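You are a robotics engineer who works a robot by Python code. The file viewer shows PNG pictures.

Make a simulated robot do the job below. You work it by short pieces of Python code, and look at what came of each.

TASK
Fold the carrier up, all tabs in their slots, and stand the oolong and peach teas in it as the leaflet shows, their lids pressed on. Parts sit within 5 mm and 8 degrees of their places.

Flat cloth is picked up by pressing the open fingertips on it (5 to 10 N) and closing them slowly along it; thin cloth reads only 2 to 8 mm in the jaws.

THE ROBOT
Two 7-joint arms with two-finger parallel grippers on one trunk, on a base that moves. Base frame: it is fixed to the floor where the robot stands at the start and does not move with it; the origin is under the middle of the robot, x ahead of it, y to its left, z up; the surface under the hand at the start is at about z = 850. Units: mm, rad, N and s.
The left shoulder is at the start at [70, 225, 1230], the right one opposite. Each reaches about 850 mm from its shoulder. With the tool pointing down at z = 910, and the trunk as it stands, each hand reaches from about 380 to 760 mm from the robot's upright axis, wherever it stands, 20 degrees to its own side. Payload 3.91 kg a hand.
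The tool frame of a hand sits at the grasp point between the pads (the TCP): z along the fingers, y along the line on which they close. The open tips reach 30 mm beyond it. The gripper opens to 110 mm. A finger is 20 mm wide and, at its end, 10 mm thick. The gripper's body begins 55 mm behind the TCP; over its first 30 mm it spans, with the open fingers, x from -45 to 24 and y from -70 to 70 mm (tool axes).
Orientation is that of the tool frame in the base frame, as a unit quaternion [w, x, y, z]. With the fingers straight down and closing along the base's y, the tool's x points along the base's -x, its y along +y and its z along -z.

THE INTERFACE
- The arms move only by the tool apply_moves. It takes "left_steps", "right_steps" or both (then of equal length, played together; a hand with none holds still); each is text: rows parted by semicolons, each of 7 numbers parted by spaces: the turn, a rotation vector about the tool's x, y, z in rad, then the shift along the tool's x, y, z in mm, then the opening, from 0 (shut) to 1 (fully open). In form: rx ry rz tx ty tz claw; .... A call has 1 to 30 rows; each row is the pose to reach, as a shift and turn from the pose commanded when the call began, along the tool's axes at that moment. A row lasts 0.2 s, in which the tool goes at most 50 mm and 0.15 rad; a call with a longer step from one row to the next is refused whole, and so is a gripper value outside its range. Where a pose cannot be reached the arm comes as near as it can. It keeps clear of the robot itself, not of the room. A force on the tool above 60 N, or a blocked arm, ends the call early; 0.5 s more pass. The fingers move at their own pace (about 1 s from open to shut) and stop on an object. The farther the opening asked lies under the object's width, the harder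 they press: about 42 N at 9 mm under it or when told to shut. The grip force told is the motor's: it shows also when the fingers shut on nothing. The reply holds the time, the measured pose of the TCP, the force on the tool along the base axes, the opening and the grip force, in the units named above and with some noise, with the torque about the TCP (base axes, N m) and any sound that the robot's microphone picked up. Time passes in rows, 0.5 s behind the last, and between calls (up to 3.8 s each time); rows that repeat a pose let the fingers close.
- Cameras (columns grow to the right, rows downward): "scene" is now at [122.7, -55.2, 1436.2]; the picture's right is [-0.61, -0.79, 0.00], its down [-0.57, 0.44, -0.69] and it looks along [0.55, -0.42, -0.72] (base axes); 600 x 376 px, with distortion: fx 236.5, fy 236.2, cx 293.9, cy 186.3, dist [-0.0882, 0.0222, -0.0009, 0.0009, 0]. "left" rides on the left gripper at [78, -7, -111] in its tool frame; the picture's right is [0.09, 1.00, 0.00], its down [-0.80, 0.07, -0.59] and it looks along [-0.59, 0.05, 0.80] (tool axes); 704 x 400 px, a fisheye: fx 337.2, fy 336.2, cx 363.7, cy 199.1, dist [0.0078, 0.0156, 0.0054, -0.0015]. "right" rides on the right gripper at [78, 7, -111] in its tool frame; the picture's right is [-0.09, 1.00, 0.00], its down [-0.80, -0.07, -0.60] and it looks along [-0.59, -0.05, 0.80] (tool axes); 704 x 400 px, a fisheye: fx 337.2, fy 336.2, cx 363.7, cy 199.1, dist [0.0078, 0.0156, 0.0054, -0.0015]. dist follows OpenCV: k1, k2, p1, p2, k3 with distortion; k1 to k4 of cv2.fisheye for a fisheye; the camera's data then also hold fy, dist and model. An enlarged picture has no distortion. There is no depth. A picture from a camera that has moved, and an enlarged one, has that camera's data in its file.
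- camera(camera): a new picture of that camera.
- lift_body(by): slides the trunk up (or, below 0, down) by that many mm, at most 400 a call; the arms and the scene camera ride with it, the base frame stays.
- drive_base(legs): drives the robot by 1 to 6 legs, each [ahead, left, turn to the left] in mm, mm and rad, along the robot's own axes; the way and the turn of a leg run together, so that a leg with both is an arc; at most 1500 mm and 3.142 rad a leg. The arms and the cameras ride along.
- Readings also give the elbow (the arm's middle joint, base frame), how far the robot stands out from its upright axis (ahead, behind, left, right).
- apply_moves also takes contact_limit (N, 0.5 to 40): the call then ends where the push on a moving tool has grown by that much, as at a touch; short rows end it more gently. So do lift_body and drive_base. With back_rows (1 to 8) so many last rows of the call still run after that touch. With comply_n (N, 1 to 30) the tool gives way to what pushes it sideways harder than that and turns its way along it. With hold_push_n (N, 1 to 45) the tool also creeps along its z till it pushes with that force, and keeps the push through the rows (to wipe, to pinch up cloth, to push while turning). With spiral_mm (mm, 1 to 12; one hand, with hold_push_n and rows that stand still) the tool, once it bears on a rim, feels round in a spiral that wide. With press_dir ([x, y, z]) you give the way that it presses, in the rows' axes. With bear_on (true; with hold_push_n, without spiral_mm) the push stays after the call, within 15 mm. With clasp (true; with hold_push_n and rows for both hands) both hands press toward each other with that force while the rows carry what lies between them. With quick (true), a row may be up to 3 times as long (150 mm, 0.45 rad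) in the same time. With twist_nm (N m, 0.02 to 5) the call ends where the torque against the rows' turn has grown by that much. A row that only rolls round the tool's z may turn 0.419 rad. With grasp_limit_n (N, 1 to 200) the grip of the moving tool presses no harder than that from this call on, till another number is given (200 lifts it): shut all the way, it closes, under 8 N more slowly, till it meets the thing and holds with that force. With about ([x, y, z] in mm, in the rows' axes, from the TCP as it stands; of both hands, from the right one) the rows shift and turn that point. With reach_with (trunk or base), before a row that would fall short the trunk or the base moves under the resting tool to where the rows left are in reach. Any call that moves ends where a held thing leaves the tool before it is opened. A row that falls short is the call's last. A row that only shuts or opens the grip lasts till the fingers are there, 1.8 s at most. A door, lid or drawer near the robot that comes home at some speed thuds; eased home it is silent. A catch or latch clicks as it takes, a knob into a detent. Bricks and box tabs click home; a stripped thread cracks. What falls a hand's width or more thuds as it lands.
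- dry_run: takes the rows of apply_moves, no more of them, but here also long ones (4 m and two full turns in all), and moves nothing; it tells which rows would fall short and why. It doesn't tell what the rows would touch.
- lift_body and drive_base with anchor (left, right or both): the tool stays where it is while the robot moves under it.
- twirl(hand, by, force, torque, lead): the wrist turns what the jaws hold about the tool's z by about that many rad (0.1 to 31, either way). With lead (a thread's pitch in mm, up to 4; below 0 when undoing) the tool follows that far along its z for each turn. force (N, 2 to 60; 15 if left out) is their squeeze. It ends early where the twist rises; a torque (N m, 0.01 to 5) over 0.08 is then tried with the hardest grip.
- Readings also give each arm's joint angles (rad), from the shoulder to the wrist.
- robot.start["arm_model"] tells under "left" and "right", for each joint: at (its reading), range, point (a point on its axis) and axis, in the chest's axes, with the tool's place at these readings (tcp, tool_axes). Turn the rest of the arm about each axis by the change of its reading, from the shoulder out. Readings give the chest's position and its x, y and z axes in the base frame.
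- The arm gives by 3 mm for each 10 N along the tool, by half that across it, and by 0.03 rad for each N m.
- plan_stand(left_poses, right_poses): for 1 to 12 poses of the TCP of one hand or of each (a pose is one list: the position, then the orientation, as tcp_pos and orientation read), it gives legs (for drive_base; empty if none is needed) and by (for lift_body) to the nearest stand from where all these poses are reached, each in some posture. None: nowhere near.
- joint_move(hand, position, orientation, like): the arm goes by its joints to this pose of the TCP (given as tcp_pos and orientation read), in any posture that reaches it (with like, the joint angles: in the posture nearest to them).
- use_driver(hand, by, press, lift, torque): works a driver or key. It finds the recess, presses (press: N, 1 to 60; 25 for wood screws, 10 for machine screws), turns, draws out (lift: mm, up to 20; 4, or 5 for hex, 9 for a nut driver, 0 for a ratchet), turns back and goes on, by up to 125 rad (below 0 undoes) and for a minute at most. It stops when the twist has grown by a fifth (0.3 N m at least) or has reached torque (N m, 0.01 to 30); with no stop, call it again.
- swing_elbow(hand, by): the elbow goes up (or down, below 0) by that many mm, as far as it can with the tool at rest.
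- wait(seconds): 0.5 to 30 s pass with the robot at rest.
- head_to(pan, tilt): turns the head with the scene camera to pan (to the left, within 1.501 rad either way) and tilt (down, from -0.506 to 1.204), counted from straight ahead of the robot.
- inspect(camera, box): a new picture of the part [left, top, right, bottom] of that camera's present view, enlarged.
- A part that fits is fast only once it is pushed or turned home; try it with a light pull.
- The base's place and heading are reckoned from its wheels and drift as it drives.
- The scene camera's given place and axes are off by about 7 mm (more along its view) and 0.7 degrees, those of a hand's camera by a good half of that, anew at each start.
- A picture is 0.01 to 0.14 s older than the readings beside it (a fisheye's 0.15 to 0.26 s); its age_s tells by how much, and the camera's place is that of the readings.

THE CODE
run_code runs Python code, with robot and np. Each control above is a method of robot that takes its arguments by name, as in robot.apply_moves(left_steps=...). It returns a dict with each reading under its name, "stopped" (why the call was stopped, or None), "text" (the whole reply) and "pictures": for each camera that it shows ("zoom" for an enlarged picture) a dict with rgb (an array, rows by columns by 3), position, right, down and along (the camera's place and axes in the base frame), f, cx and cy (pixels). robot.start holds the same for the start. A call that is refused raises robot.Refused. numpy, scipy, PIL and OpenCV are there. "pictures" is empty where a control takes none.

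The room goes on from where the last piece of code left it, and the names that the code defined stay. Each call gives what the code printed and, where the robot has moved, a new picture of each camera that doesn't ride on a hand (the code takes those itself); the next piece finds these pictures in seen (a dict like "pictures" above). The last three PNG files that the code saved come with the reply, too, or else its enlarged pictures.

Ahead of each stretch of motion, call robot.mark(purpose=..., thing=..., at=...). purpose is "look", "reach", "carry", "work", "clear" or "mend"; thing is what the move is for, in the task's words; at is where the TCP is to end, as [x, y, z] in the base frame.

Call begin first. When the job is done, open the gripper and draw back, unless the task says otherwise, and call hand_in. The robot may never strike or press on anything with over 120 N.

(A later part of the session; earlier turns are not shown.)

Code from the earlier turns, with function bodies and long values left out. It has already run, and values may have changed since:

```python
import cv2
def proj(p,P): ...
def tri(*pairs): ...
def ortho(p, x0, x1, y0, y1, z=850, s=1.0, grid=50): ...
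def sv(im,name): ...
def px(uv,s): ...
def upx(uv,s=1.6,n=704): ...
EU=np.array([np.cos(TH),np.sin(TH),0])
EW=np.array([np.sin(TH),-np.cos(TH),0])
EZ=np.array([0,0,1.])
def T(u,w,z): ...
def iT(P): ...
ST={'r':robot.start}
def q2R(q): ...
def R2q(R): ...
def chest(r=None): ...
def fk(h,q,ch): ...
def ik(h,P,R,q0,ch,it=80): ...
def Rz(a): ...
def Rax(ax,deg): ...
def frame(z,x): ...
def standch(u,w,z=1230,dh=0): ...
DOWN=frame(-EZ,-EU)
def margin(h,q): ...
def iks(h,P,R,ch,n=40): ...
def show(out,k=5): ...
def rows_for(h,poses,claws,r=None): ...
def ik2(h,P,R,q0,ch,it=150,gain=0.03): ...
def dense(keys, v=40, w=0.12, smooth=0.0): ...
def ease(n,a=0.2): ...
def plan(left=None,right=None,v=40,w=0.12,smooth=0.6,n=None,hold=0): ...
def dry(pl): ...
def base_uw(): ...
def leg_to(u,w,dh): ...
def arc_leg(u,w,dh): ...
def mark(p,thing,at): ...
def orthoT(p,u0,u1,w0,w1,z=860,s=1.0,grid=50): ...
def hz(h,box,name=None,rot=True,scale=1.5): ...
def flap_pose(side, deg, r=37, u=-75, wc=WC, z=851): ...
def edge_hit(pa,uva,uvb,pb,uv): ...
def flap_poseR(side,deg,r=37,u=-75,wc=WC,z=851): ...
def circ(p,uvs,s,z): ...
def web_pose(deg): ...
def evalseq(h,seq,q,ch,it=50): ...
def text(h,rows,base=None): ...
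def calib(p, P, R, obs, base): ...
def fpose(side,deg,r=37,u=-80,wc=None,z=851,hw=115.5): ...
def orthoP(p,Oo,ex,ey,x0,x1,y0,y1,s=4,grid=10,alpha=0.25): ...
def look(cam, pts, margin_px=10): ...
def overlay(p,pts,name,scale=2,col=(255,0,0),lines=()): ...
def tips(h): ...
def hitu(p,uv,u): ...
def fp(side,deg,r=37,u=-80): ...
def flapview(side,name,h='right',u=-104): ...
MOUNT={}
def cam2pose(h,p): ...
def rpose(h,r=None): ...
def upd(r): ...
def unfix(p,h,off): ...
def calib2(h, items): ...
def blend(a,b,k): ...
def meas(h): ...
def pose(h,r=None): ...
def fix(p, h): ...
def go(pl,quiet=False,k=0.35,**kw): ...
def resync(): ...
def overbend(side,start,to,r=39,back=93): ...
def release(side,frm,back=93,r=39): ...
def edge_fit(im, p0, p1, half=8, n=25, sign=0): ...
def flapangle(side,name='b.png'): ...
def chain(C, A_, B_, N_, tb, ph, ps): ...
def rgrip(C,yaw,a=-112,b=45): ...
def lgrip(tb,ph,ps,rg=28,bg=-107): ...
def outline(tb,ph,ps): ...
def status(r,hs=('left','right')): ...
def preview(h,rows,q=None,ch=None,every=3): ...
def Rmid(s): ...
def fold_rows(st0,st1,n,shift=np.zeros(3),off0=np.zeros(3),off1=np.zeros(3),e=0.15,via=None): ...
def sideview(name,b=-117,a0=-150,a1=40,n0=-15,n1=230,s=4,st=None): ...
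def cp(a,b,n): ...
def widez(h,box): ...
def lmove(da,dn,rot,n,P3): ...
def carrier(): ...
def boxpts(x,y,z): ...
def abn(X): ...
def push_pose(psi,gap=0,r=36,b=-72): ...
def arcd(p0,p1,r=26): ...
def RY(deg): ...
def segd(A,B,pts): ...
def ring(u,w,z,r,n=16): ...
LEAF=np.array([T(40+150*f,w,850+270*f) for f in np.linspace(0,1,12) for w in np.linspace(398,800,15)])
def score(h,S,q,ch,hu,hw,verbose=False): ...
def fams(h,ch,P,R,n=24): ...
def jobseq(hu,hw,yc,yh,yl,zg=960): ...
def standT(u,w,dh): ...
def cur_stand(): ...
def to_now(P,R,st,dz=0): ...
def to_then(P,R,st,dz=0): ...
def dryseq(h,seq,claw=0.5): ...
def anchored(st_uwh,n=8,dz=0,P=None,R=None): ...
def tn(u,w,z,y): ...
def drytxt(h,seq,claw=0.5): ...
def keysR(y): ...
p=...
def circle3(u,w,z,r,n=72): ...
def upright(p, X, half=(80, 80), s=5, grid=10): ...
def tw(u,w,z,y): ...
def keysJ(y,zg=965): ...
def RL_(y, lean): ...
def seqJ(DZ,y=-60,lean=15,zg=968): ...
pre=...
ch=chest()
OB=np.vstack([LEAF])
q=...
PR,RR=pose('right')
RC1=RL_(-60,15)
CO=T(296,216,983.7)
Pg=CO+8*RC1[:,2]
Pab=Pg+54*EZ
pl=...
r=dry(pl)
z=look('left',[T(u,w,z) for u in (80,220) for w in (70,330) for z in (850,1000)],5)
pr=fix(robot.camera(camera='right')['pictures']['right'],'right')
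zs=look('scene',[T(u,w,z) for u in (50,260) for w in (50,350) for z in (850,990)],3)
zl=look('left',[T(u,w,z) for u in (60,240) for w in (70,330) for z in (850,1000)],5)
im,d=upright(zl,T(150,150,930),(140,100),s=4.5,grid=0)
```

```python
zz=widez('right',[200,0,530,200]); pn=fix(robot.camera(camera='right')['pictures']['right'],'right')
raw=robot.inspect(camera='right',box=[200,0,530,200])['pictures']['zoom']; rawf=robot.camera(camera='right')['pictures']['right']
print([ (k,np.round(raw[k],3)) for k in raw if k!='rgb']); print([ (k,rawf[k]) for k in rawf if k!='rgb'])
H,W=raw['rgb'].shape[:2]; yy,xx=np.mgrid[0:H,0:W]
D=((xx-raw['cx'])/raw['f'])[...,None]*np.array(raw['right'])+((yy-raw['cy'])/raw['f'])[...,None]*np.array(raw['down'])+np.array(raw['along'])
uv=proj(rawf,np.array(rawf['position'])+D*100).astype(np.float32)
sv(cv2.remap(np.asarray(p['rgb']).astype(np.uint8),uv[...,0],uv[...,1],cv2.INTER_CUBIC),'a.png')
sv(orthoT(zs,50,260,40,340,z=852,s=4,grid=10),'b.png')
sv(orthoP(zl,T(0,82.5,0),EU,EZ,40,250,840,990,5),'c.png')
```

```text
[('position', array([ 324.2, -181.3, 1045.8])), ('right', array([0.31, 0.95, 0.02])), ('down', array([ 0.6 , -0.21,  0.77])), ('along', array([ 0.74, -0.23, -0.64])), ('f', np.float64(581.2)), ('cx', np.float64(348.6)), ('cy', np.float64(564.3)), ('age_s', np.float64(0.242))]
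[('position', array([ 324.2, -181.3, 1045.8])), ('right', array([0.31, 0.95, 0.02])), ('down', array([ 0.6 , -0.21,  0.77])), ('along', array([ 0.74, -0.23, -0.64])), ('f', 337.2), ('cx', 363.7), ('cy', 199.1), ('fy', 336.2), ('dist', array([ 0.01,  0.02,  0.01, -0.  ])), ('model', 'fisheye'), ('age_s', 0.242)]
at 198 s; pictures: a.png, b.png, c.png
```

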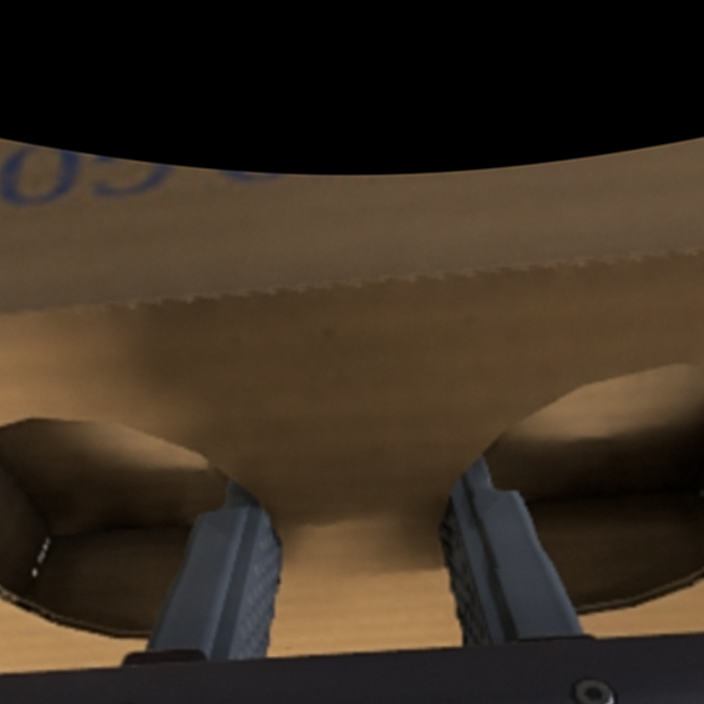

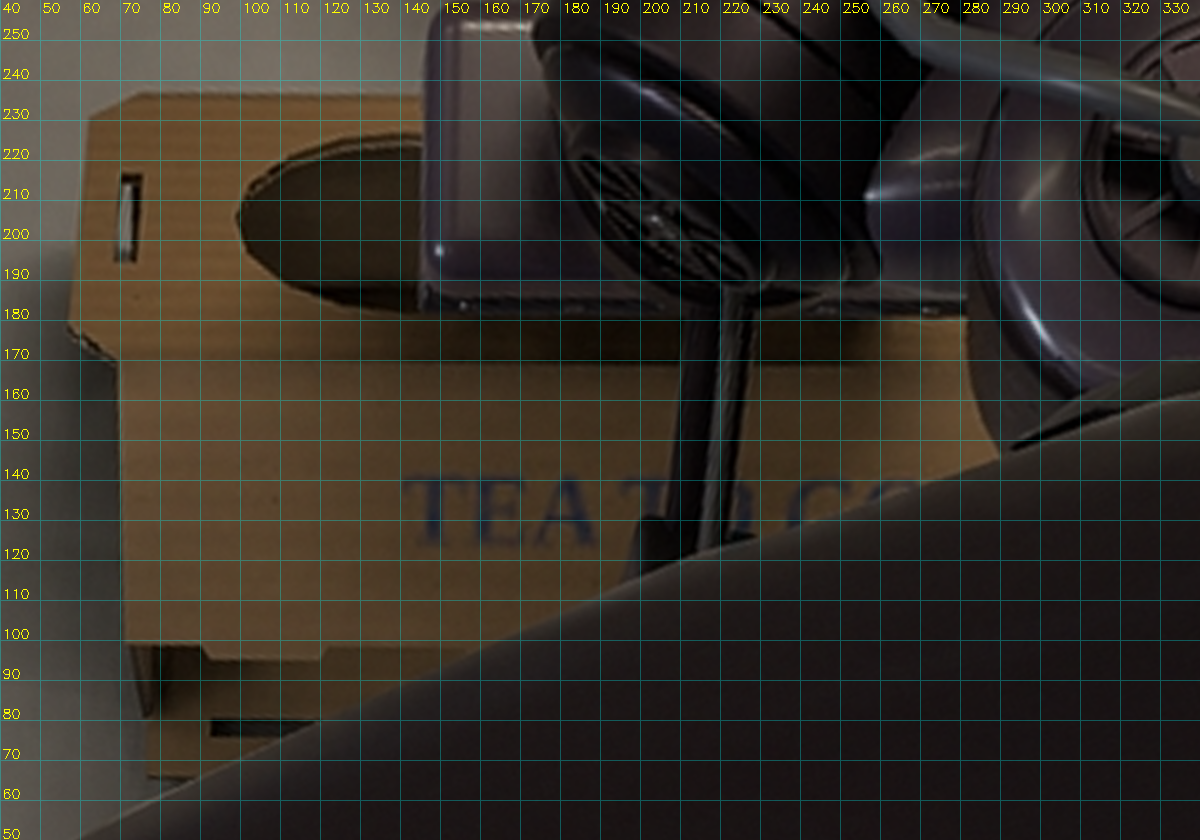

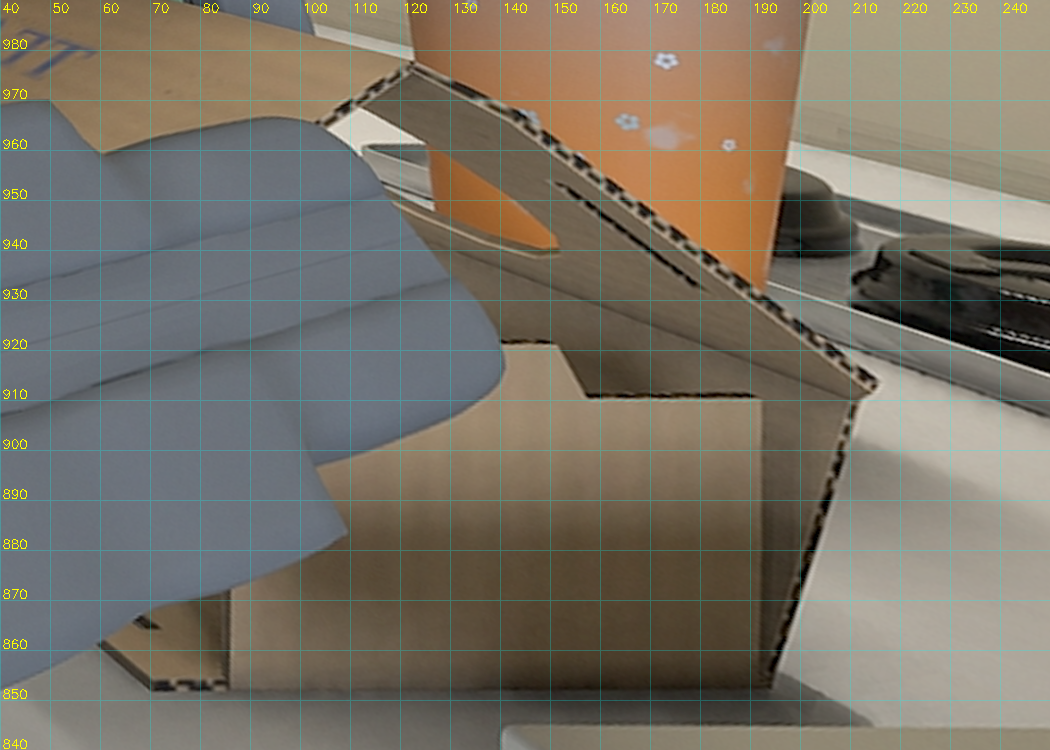

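```python
def tdir(az,pitch): a,p_=np.radians([az,pitch]); return np.cos(p_)*(np.cos(a)*EU+np.sin(a)*EW)-np.sin(p_)*EZ
def Lrot(az,pitch,rho):
    z=tdir(az,pitch); x0=tdir(az-90,0); up=np.cross(x0,z); up*=np.sign(up[2]); r_=np.radians(rho); return frame(z,x0*np.cos(r_)+up*np.sin(r_))
def boxpts(x,y,z): return np.array([[a,b,c] for a in np.linspace(*x,3) for b in np.linspace(*y,5) for c in np.linspace(*z,3)])
GP=np.vstack([boxpts((-45,24),(-70,70),(-85,-55)),boxpts((-45,30),(-55,55),(-115,-85)),boxpts((-42,42),(-42,42),(-240,-115)),boxpts((58,105),(-28,14),(-150,-100))])
def clear_room(P,R):
    X=np.array([iT(P+R@g) for g in GP])
    def dbox(lo,hi): return np.linalg.norm(np.maximum(0,np.maximum(np.array(lo)-X,X-np.array(hi))),axis=1).min()
    return dict(table=dbox((0,0,820),(640,840,850)).round(),counter=dbox((25,-900,0),(640,-15,928)).round(),micro=dbox((150,-500,928),(600,-43,1200)).round(),box=dbox((68,70,850),(200,330,921)).round())
RLw=Lrot(55,40,15); print(np.round([[RLw[:,i]@e for e in (EU,EW,EZ)] for i in range(3)],2))
tipPre=T(28,124,882); tipEnd=T(72,124,878)
for tp in (tipPre,tipEnd): P=tp-30*RLw[:,2]; print(iT(P).round(),clear_room(P,RLw),'cam',iT(P+RLw@MOUNT['left'][0]).round())
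pl=plan(left=[(T(-25,40,960),Lrot(55,28,22),None),(tipPre-30*RLw[:,2],RLw,None)],v=35,hold=1); dry(pl); preview('left',pl['left'])
print([min(clear_room(P,R).values()) for P,R,c in pl['left']])
print(drytxt('left',[(P,R) for P,R,c in pl['left']]+[(tipEnd-30*RLw[:,2],RLw)],0))
def RP(back): return DOWN@Rax(np.array([0,1.,0]),-back)
print(np.round([RP(14)[:,2]@e for e in (EU,EW,EZ)],2))
for fw in (8,14,20):
    print(fw,drytxt('right',[(T(160,200,951),RP(3)),(T(169,200,947),RP(-fw)),(T(150,200,930),RP(18-fw)),(T(136,200,916),RP(36-fw))],0.5)[:200])
# the wall seen from the right hand
d=-np.cos(np.radians(31.6))*EU-np.sin(np.radians(31.6))*EZ
sv(orthoP(pn,T(122.5,0,975.5),EW,-d,60,340,-70,30,4),'a.png')
```

```text
[[ 0.89 -0.42  0.2 ]
 [ 0.14  0.66  0.74]
 [ 0.44  0.63 -0.64]]
[ 15. 105. 901.] {'table': np.float64(40.0), 'counter': np.float64(33.0), 'micro': np.float64(93.0), 'box': np.float64(60.0)} cam [ 34.  -2. 983.]
[ 59. 105. 897.] {'table': np.float64(27.0), 'counter': np.float64(8.0), 'micro': np.float64(52.0), 'box': np.float64(22.0)} cam [ 78.  -2. 979.]
dry(12 rows): every row is in reach
0 [ -89. -114. 1003.] [ 0.31  1.08 -1.67  1.82  0.59  0.59 -1.59] e0.0 elb [-464. -323. 1266.] j5 [-324. -206. 1046.] j6 [-258. -200. 1010.]
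3 [-59. -42. 983.] [ 0.48  0.98 -1.72  1.9   0.22  0.3  -1.62] e0.0 elb [-426. -330. 1254.] j5 [-259. -188. 1070.] j6 [-202. -157. 1033.]
6 [-26.  35. 959.] [ 0.63  0.73 -1.73  1.84 -0.14  0.06 -1.46] e0.0 elb [-350. -319. 1224.] j5 [-165. -153. 1084.] j6 [-125. -101. 1046.]
9 [ 10.  98. 908.] [ 0.6   0.42 -1.72  1.63 -0.24 -0.2  -1.3 ] e0.0 elb [-286. -267. 1184.] j5 [-106.  -81. 1063.] j6 [ -75.  -23. 1027.]
11 [ 15. 105. 901.] [ 0.59  0.38 -1.72  1.59 -0.25 -0.22 -1.28] e0.0 elb [-278. -259. 1180.] j5 [ -99.  -72. 1060.] j6 [ -69.  -14. 1023.]
[np.float64(141.0), np.float64(130.0), np.float64(116.0), np.float64(102.0), np.float64(87.0), np.float64(72.0), np.float64(55.0), np.float64(45.0), np.float64(35.0), np.float64(35.0), np.float64(33.0), np.float64(33.0)]
every row is in reach
[ 0.24  0.   -0.97]
8 every row is in reach
14 every row is in reach
20 every row is in reach
at 198 s; pictures: scene, a.png
```

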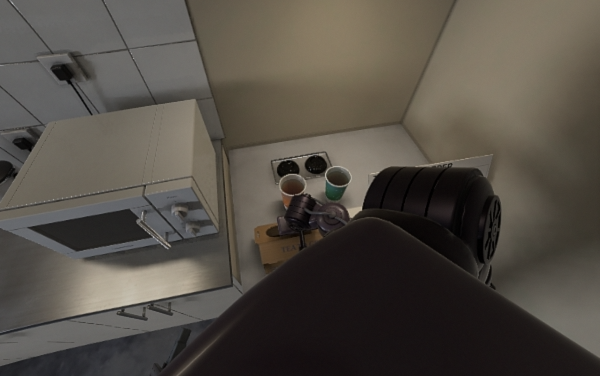

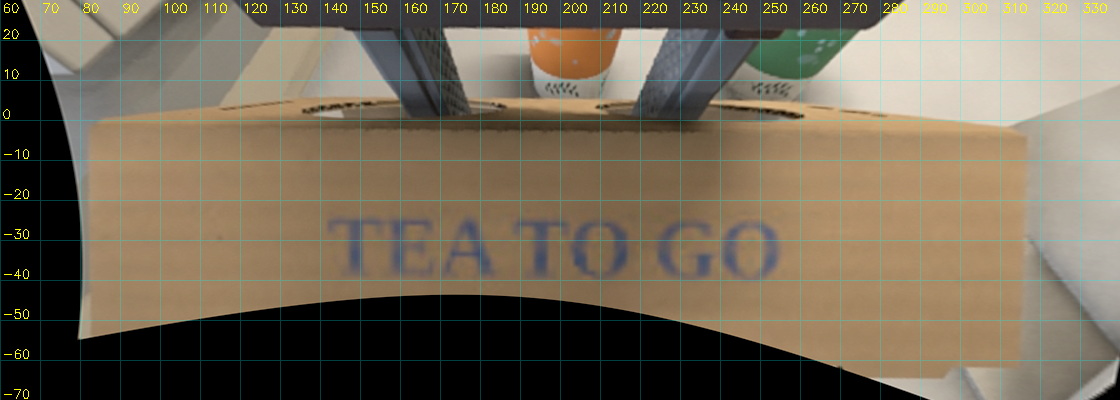

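```python
tipPre=T(26,140,882)
PLp=tipPre-30*RLw[:,2]; print(clear_room(T(72,140,878)-30*RLw[:,2],RLw))
RRf=Rz(np.radians(-0.4))@RP(-14)
PRf=T(165,199.5,951)
pl=plan(left=[(T(-25,50,962),Lrot(55,28,22),None),(PLp,RLw,None)],right=[(PRf,RRf,0.52)],v=35,hold=2)
r=dry(pl)
def side(name,u0=30,u1=240,z0=840,z1=1000,s=5,w=82.5):
    z=look('left',[T(u,w,zz) for u in (u0,u1) for zz in (z0,z1)],3)
    im=orthoP(z,T(0,w,0),EU,EZ,u0,u1,z0,z1,s); sv(im,name); return z
mark('mend','carrier that sprang open',PRf)
if 'every row' in r['text']:
    r=go(pl,k=0.3); zl=side('a.png')
    pr=fix(robot.camera(camera='right')['pictures']['right'],'right'); sv(cv2.resize(np.asarray(pr['rgb']).astype(np.uint8),None,fx=1.8,fy=1.8,interpolation=cv2.INTER_CUBIC),'b.png')
    pl_=robot.camera(camera='left')['pictures']['left']; sv(cv2.resize(np.asarray(pl_['rgb']).astype(np.uint8),None,fx=1.8,fy=1.8,interpolation=cv2.INTER_CUBIC),'c.png')
```

```text
{'table': np.float64(27.0), 'counter': np.float64(18.0), 'micro': np.float64(60.0), 'box': np.float64(20.0)}
dry(13 rows): right hand would fall short: row 8, 9, 10, 11, 12, 13 (row 8: the arm would meet the robot's body; short by 2.0 mm and 0.087 rad; another posture of the arm reaches the last pose; with reach_with the robot looks for a place from which the rows are in reach)
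at 198 s; pictures: scene
```

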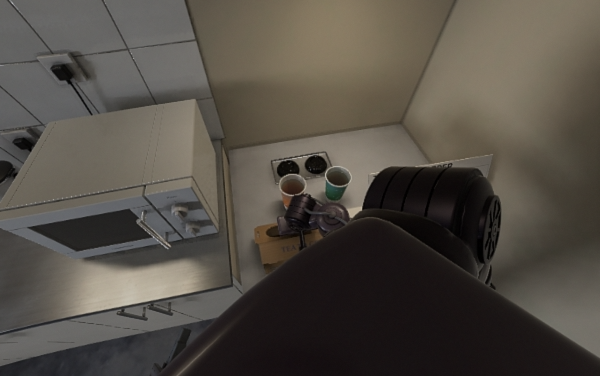

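```python
tipPre=T(26,134,882); PLp=tipPre-30*RLw[:,2]
for bk in (-4,-2,0,2,4):
    RRf=Rz(np.radians(-0.4))@RP(bk); PRf=T(164,199.5,948)
    pl=plan(left=[(T(-25,50,962),Lrot(55,28,22),None),(PLp,RLw,None)],right=[(PRf,RRf,0.55)],v=35,hold=2)
    print(bk,end=' '); r=dry(pl)
    if 'every row' in r['text'] and bk>=-2: break
mark('mend','carrier that sprang open',PRf)
if 'every row' in r['text']:
    r=go(pl,k=0.3); zl=side('a.png')
    pr=fix(robot.camera(camera='right')['pictures']['right'],'right'); sv(cv2.resize(np.asarray(pr['rgb']).astype(np.uint8),None,fx=1.8,fy=1.8,interpolation=cv2.INTER_CUBIC),'b.png')
    pl_=robot.camera(camera='left')['pictures']['left']; sv(cv2.resize(np.asarray(pl_['rgb']).astype(np.uint8),None,fx=1.8,fy=1.8,interpolation=cv2.INTER_CUBIC),'c.png')
```

```text
-4 dry(13 rows): every row is in reach
-2 dry(13 rows): every row is in reach
t 202.3 stopped: None
  left uwz [ 10.3 113.9 899.3] F [-0.2 -0.4 -0.5] M [ 0.03 -0.01  0.02] w 0.0 g 6.3 q [ 0.58  0.38 -1.73  1.6  -0.24 -0.24 -1.29] elb [-280. -255. 1178.]
  right uwz [162.1 199.5 947.4] F [-0.2  0.  -0.1] M [-0.02  0.    0.  ] w 60.8 g 0.0 q [-0.4  -0.16  0.34  2.06 -0.04 -1.66  0.31] elb [-180.  298. 1137.]
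  * left_mean force : [ 0.06  0.18 -0.12]
  * right_mean force : [-0.14  0.14 -0.18]
  est {'left': array([ 12.2, 114.8, 900.8]), 'right': array([163.5, 199.5, 948. ])}
at 202 s; pictures: scene, a.png, b.png, c.png
```

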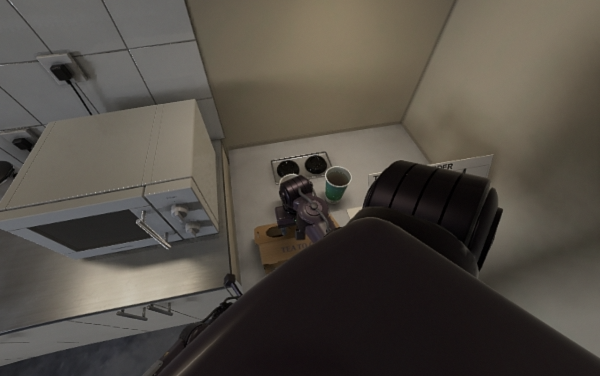

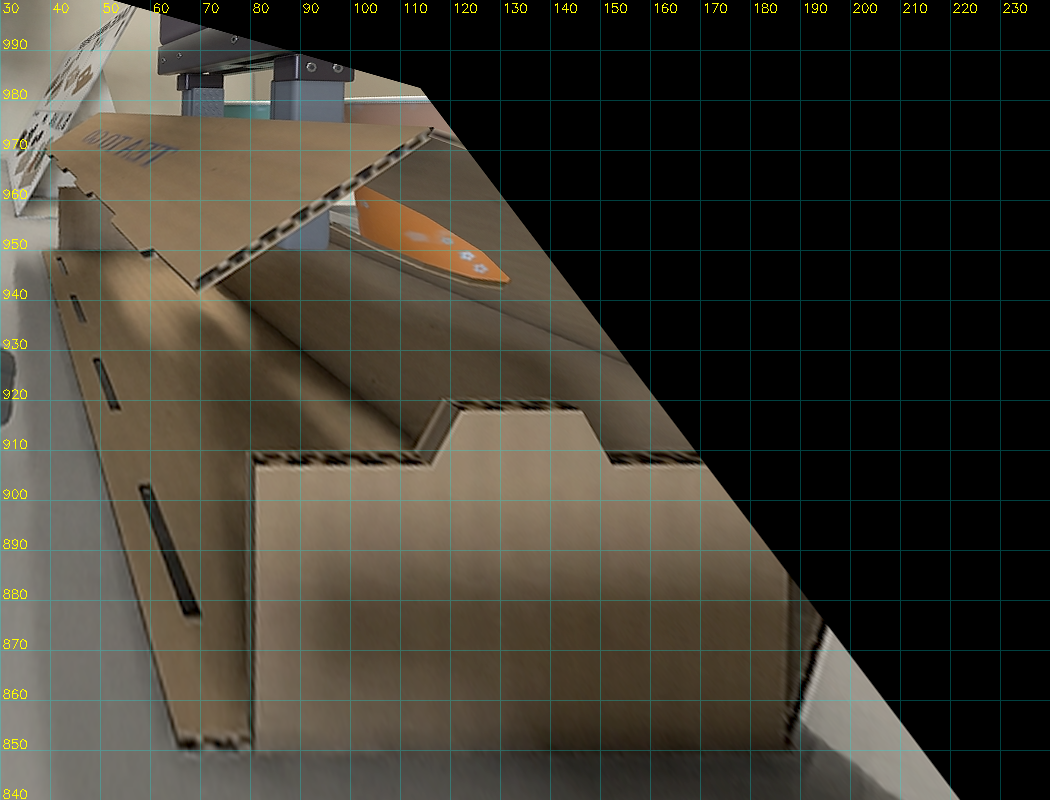

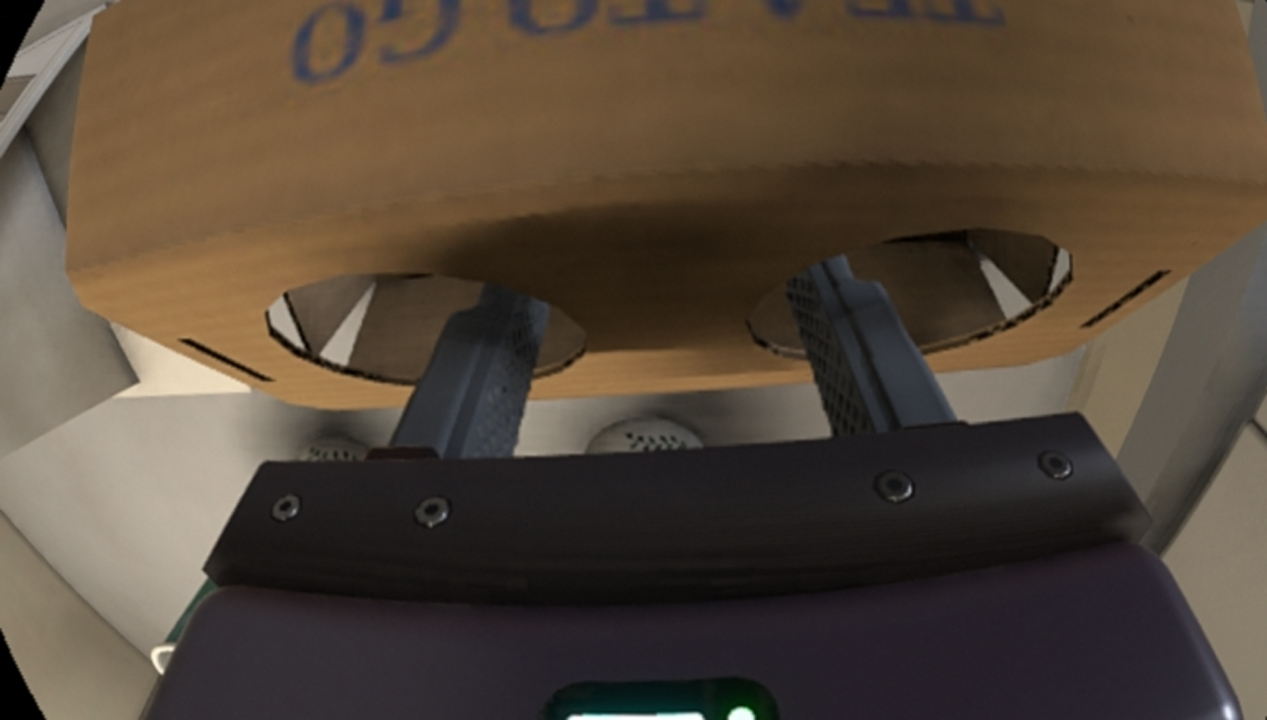

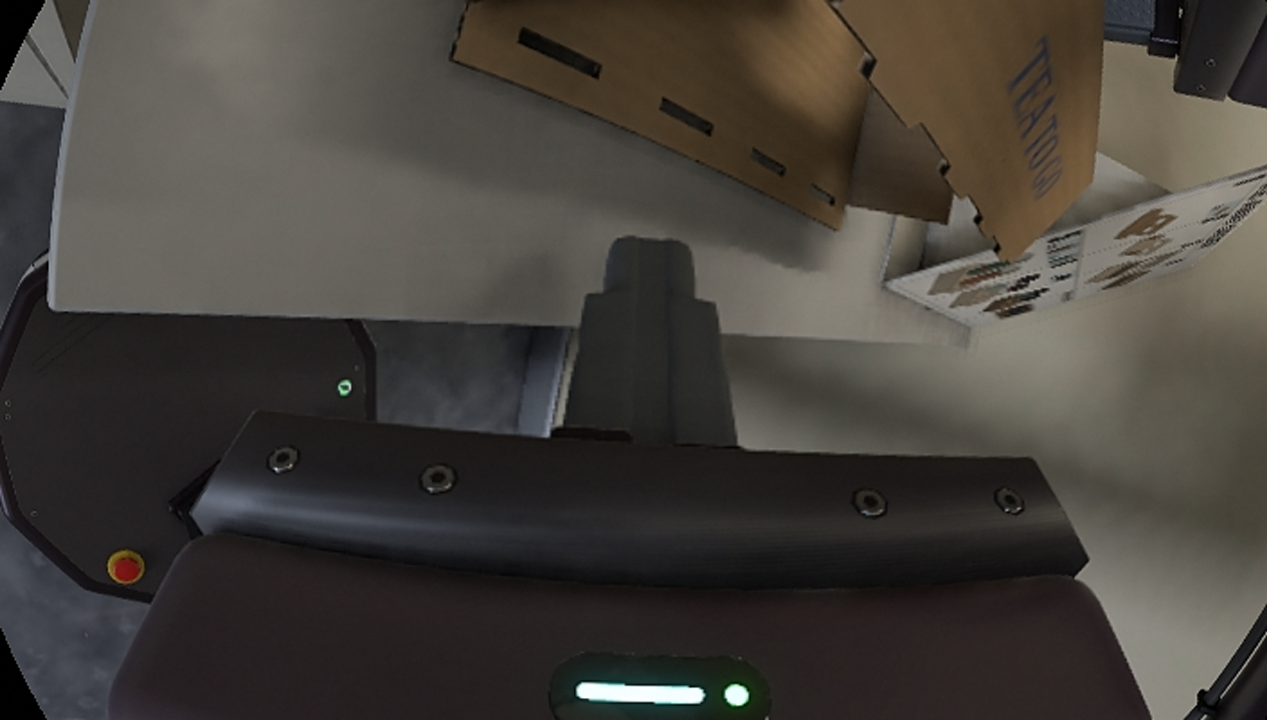

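```python
tau=np.radians(35.8); dT=-np.cos(tau)*EU+np.sin(tau)*EZ; nT=np.sin(tau)*EU+np.cos(tau)*EZ
Hb=T(206.5,0,908.3)+1.25*nT
zr=widez('right',[20,60,690,260])
im=orthoP(zr,Hb,EW,dT,60,340,-10,125,4.5); sv(im,'a.png')
PR,RR=pose('right'); t=((Hb-PR)@nT)/(RR[:,2]@nT); print('finger axis crosses top at s=',(PR+t*RR[:,2]-Hb)@dT,'t',t)
zf=look('left',[T(80,317,852),T(80,317,925),T(140,317,925),T(65,317,850)],4); sv(np.asarray(zf['rgb']).astype(np.uint8),'b.png')
sv(orthoP(zf,T(80.5,0,0),EW,EZ,280,350,840,920,10),'c.png')
```

```text
finger axis crosses top at s= 54.21721019466376 t 6.936197113062868
at 202 s; pictures: a.png, b.png, c.png
```

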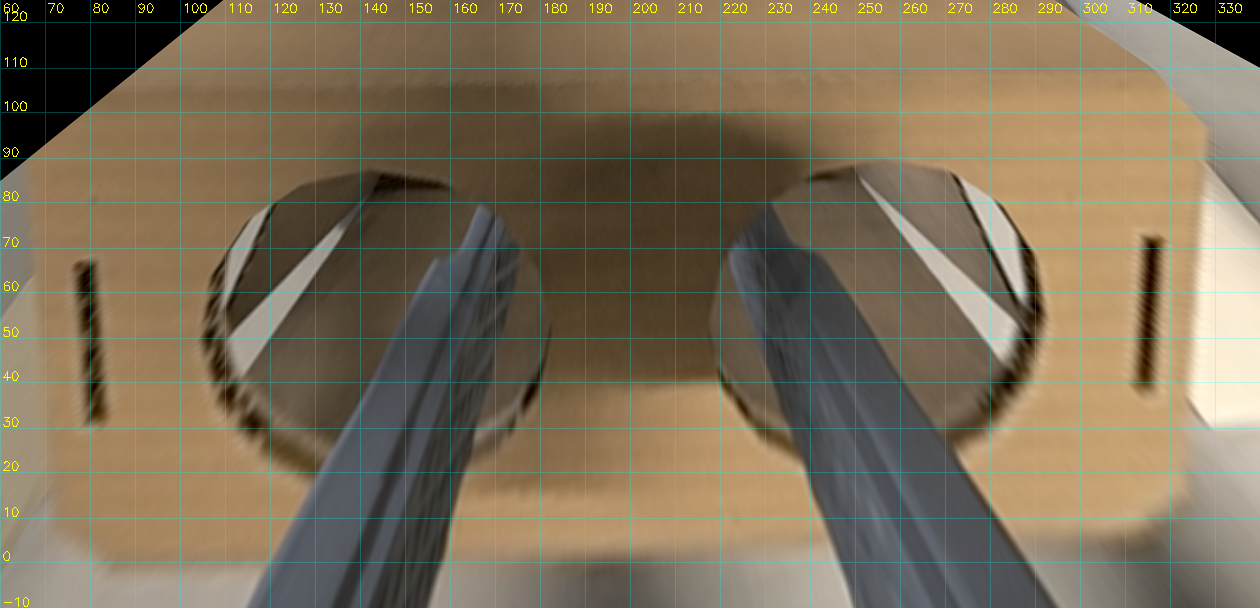

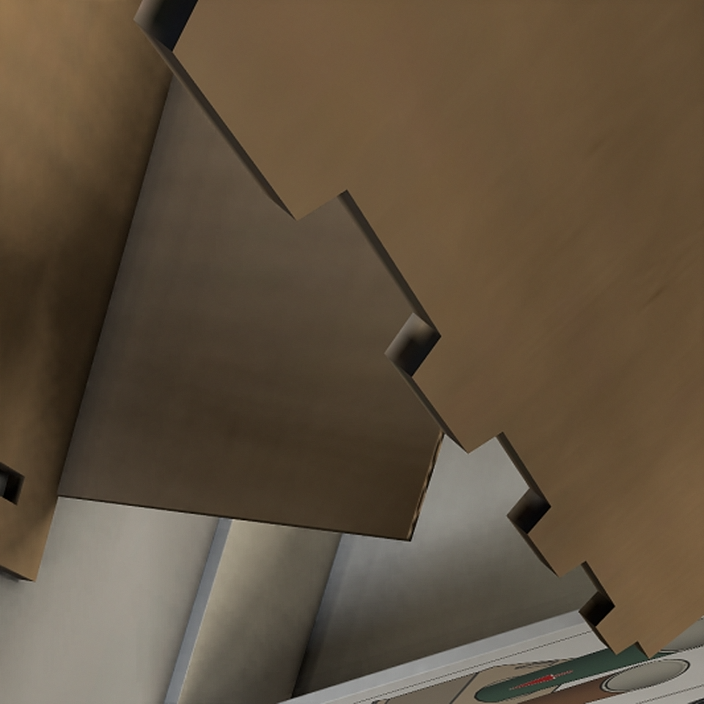

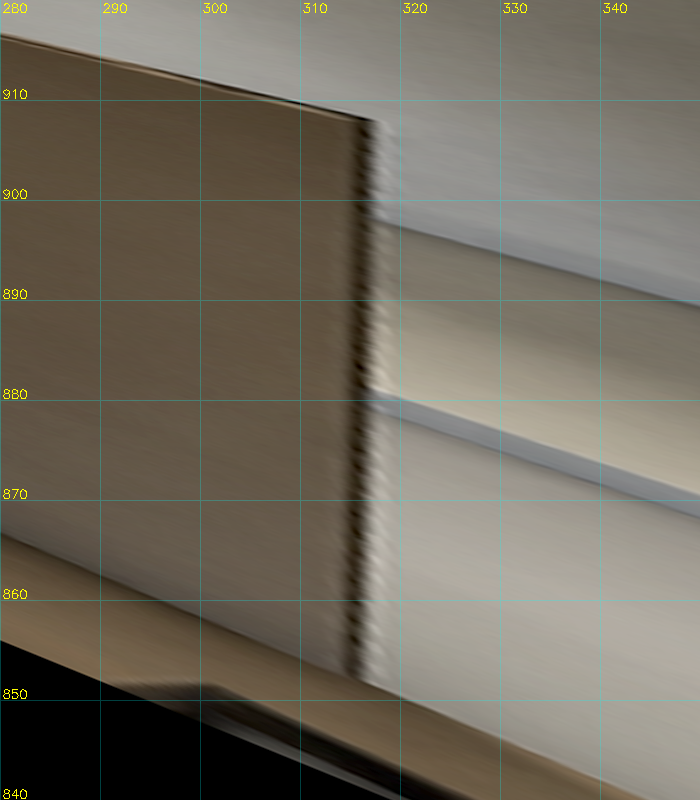

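```python
PR,RR=pose('right')
mark('mend','top of the carrier onto the side tabs',T(148,199.5,930))
r=go({'right':[(PR,RR,0.0)]},k=0.2)
PR,RR=pose('right')
UB=188.0; ZB=850.9; Bax=Rz(np.radians(-0.4))@EW
def topframe(beta,tau,ub=None,dz=0):
    ub=UB if ub is None else ub
    H=T(ub+60*np.sin(np.radians(beta)),199.5,ZB+60*np.cos(np.radians(beta))+dz)
    return H,Rax(Bax,-tau)
print('check',np.round([(topframe(0,30)[1]@(-EU))@e for e in (EU,EZ)],2))
```

```text
t 203.6 stopped: None
  right uwz [162.  199.5 948.3] F [ 1.5 -0.1  1.5] M [-0.12  0.01  0.04] w 38.4 g 41.6 q [-0.4  -0.16  0.34  2.06 -0.04 -1.66  0.3 ] elb [-179.  298. 1138.]
  * left_mean force : [0.03 0.09 0.06]
  * right_mean force : [-0.34 -0.05  0.65]
  est {'right': array([163.3, 199.6, 948.1])}
check [-0.87  0.5 ]
at 204 s; pictures: scene
```

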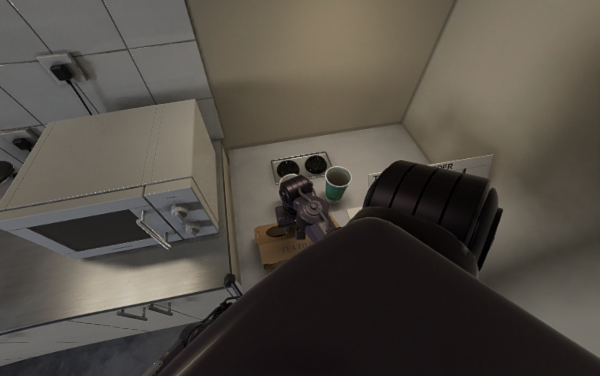

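```python
zl=side('a.png',50,210,840,990,6)
zr=widez('right',[20,60,690,260]); sv(orthoP(zr,Hb,EW,dT,60,340,-10,125,4.5),'b.png')
```

```text
at 204 s; pictures: a.png, b.png
```

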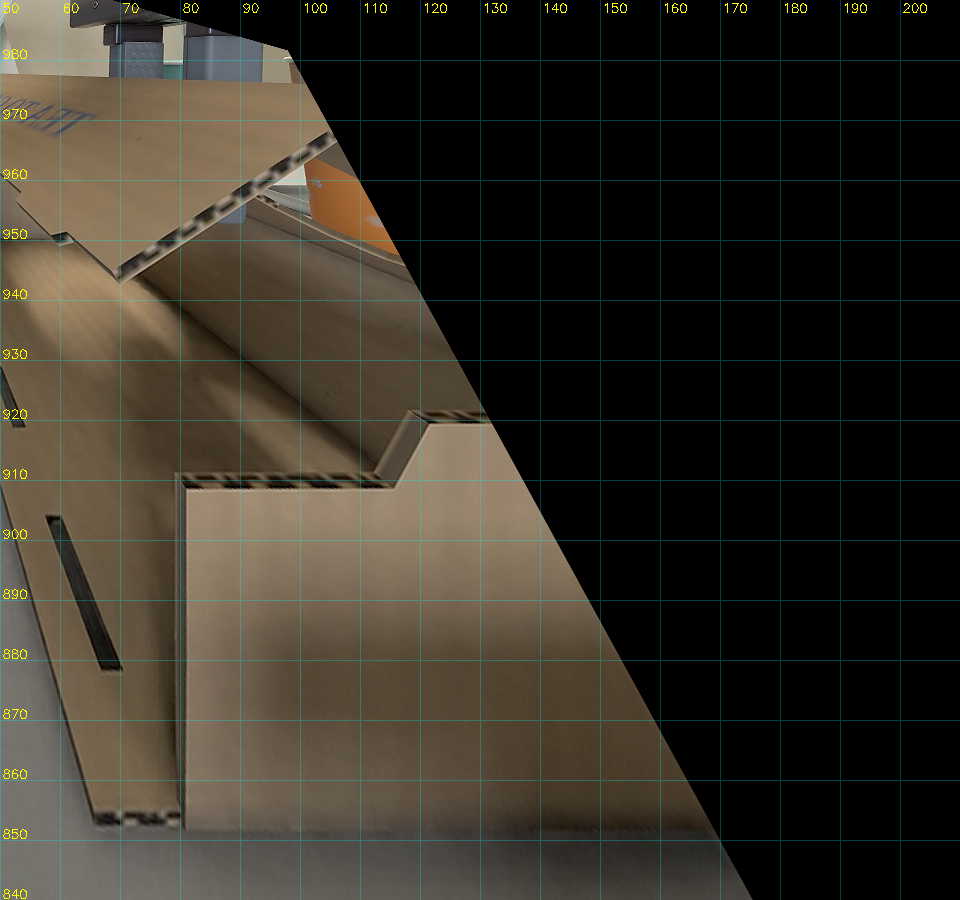

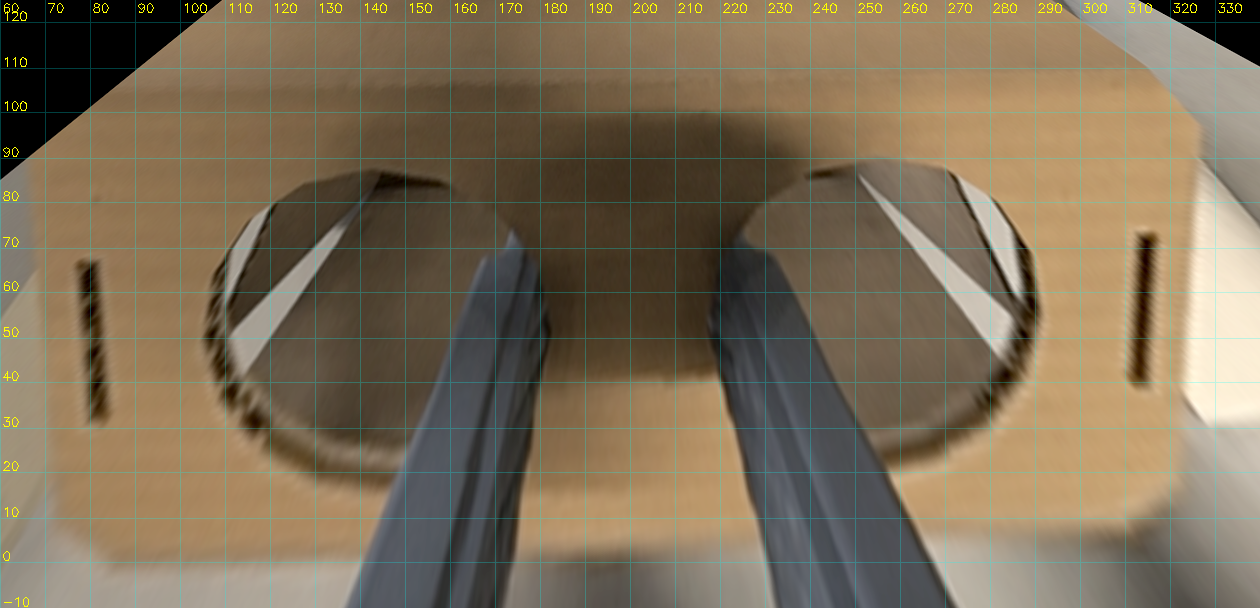

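```python
PR,RR=pose('right'); RR=Rax(EU,-0.6)@RR
H0,M0=topframe(17.5,35.8,dz=0.5)
REL=(M0.T@(PR-H0),M0.T@RR)
def Rtool(beta,tau,ub=None,dz=0):
    H,M=topframe(beta,tau,ub,dz); return H+M@REL[0],M@REL[1]
keys=[Rtool(b,t)+(None,) for b,t in ((12,30),(6,23),(1,16.5))]
pl=plan(right=keys,v=15,w=0.06,smooth=0.3,hold=2); r=dry(pl)
mark('mend','top of the carrier onto the side tabs',keys[-1][0])
if 'every row' in r['text']:
    r=go(pl,k=0.2); zl=side('a.png',30,200,840,990,6)
    zr=widez('right',[20,40,690,280]); sv(cv2.resize(np.asarray(zr['rgb']).astype(np.uint8),None,fx=1.8,fy=1.8,interpolation=cv2.INTER_CUBIC),'b.png')
```

```text
dry(9 rows): every row is in reach
t 205.5 stopped: None
  right uwz [136.1 199.2 934.7] F [-0.5 -0.7  3. ] M [0.24 0.01 0.02] w 38.4 g 41.8 q [-0.74  0.24 -0.04  2.17  0.23 -1.2   0.64] elb [-179.  437. 1189.]
  * left_mean force : [-0.26 -0.36  0.16]
  * right_mean force : [-0.35 -0.09  1.26]
  est {'right': array([135.6, 199.4, 934.2])}
at 206 s; pictures: scene, a.png, b.png
```

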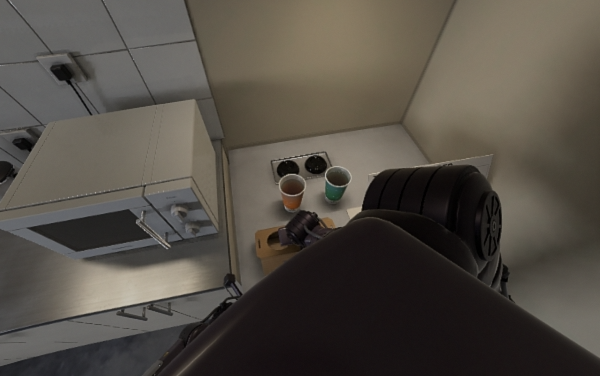

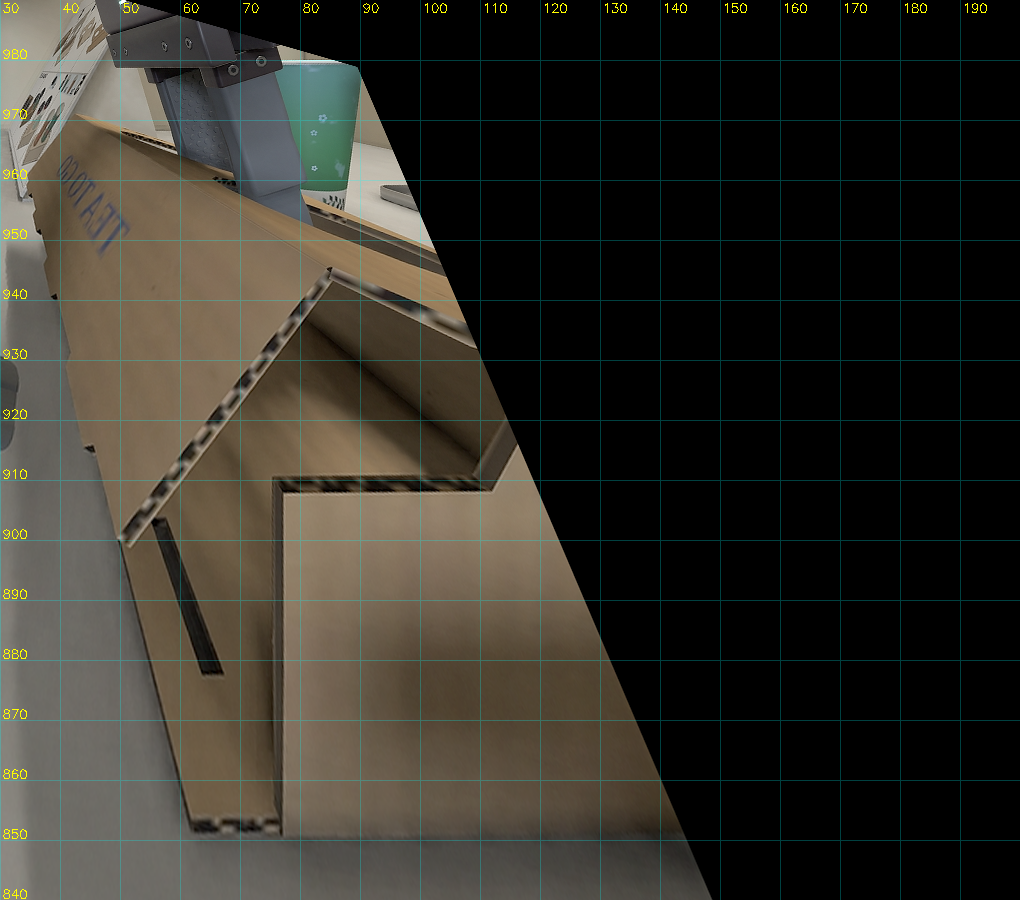

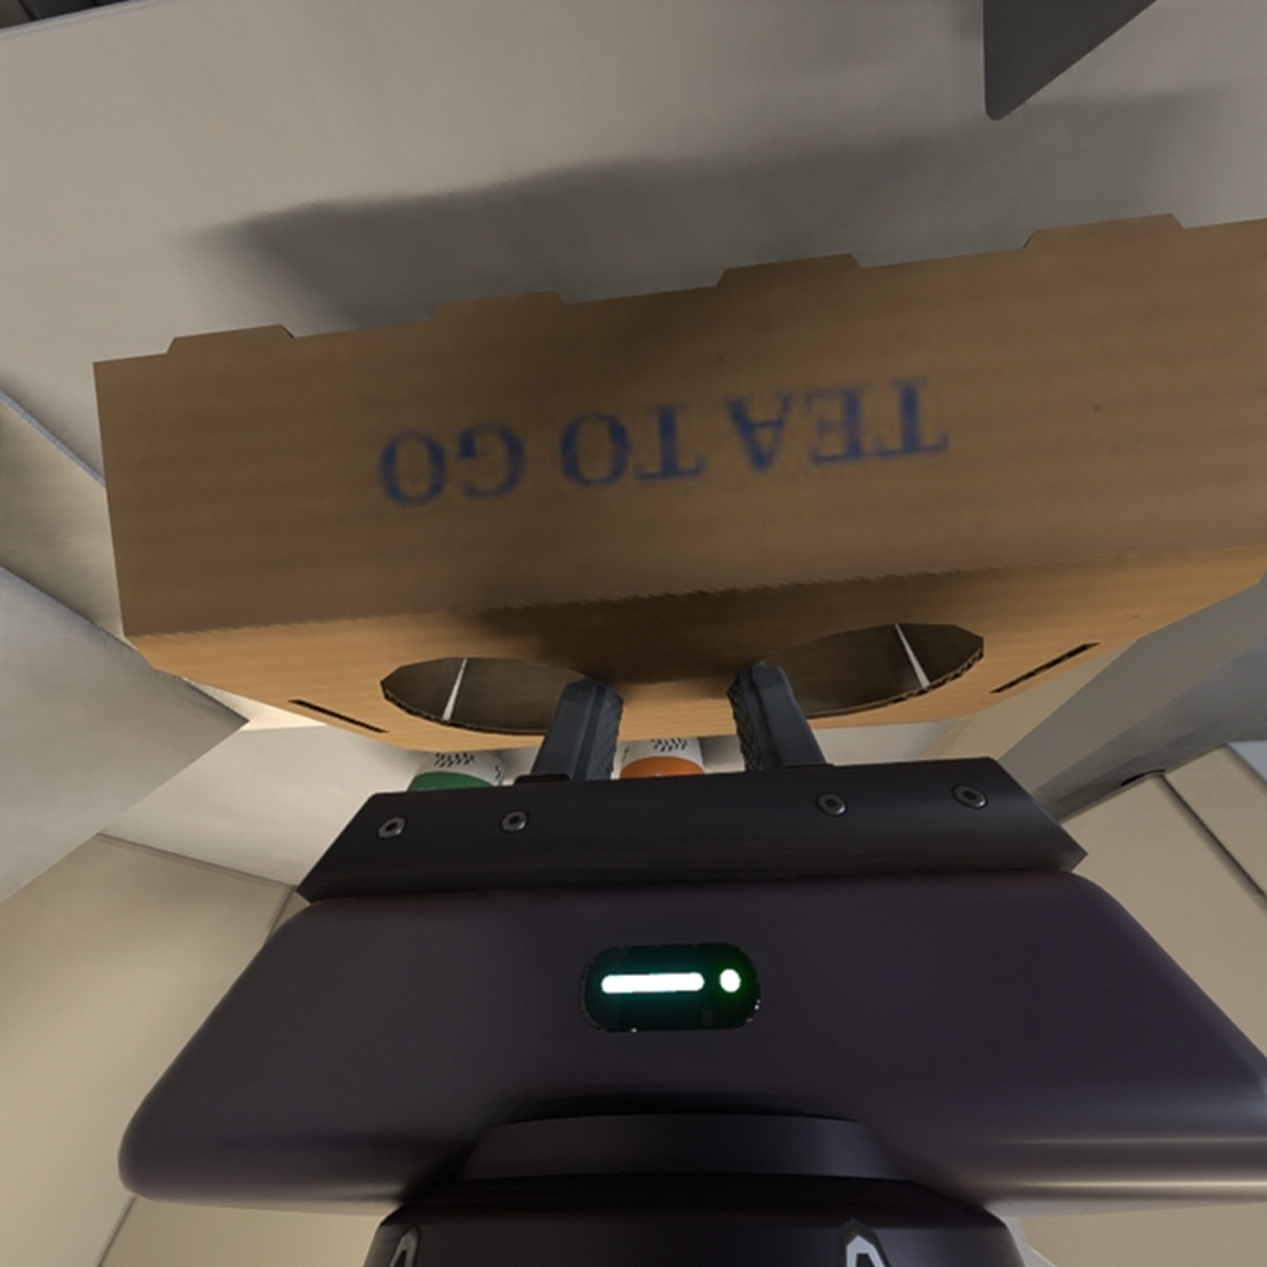

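```python
H_,M_=topframe(1,16.5); PR,RR=pose('right')
REL=(REL[0],M_.T@Rax(EU,0.3)@M_@REL[1])
keys=[Rtool(0,10,ub=183.5)+(None,),Rtool(0,2.0,ub=181.5)+(None,)]
pl=plan(right=keys,v=10,w=0.045,smooth=0.3,hold=2); r=dry(pl)
mark('mend','top of the carrier onto the side tabs',keys[-1][0])
if 'every row' in r['text']:
    r=go(pl,k=0.2,contact_limit=5); zl=side('a.png',30,160,840,950,8)
    zr=widez('right',[20,40,690,280]); sv(cv2.resize(np.asarray(zr['rgb']).astype(np.uint8),None,fx=1.8,fy=1.8,interpolation=cv2.INTER_CUBIC),'b.png')
```

```text
dry(9 rows): every row is in reach
t 207.5 stopped: None
  right uwz [124.3 200.3 920.2] F [-0.1 -0.4  0.2] M [ 0.02 -0.04 -0.01] w 38.4 g 41.6 q [-0.7   0.57 -0.47  2.09  0.84 -0.93  0.61] elb [-106.  487. 1208.]
  * left_mean force : [ 0.18 -0.27 -0.17]
  * right_mean force : [-0.25  0.18  0.58]
  est {'right': array([124.1, 199.6, 920. ])}
at 208 s; pictures: scene, a.png, b.png
```

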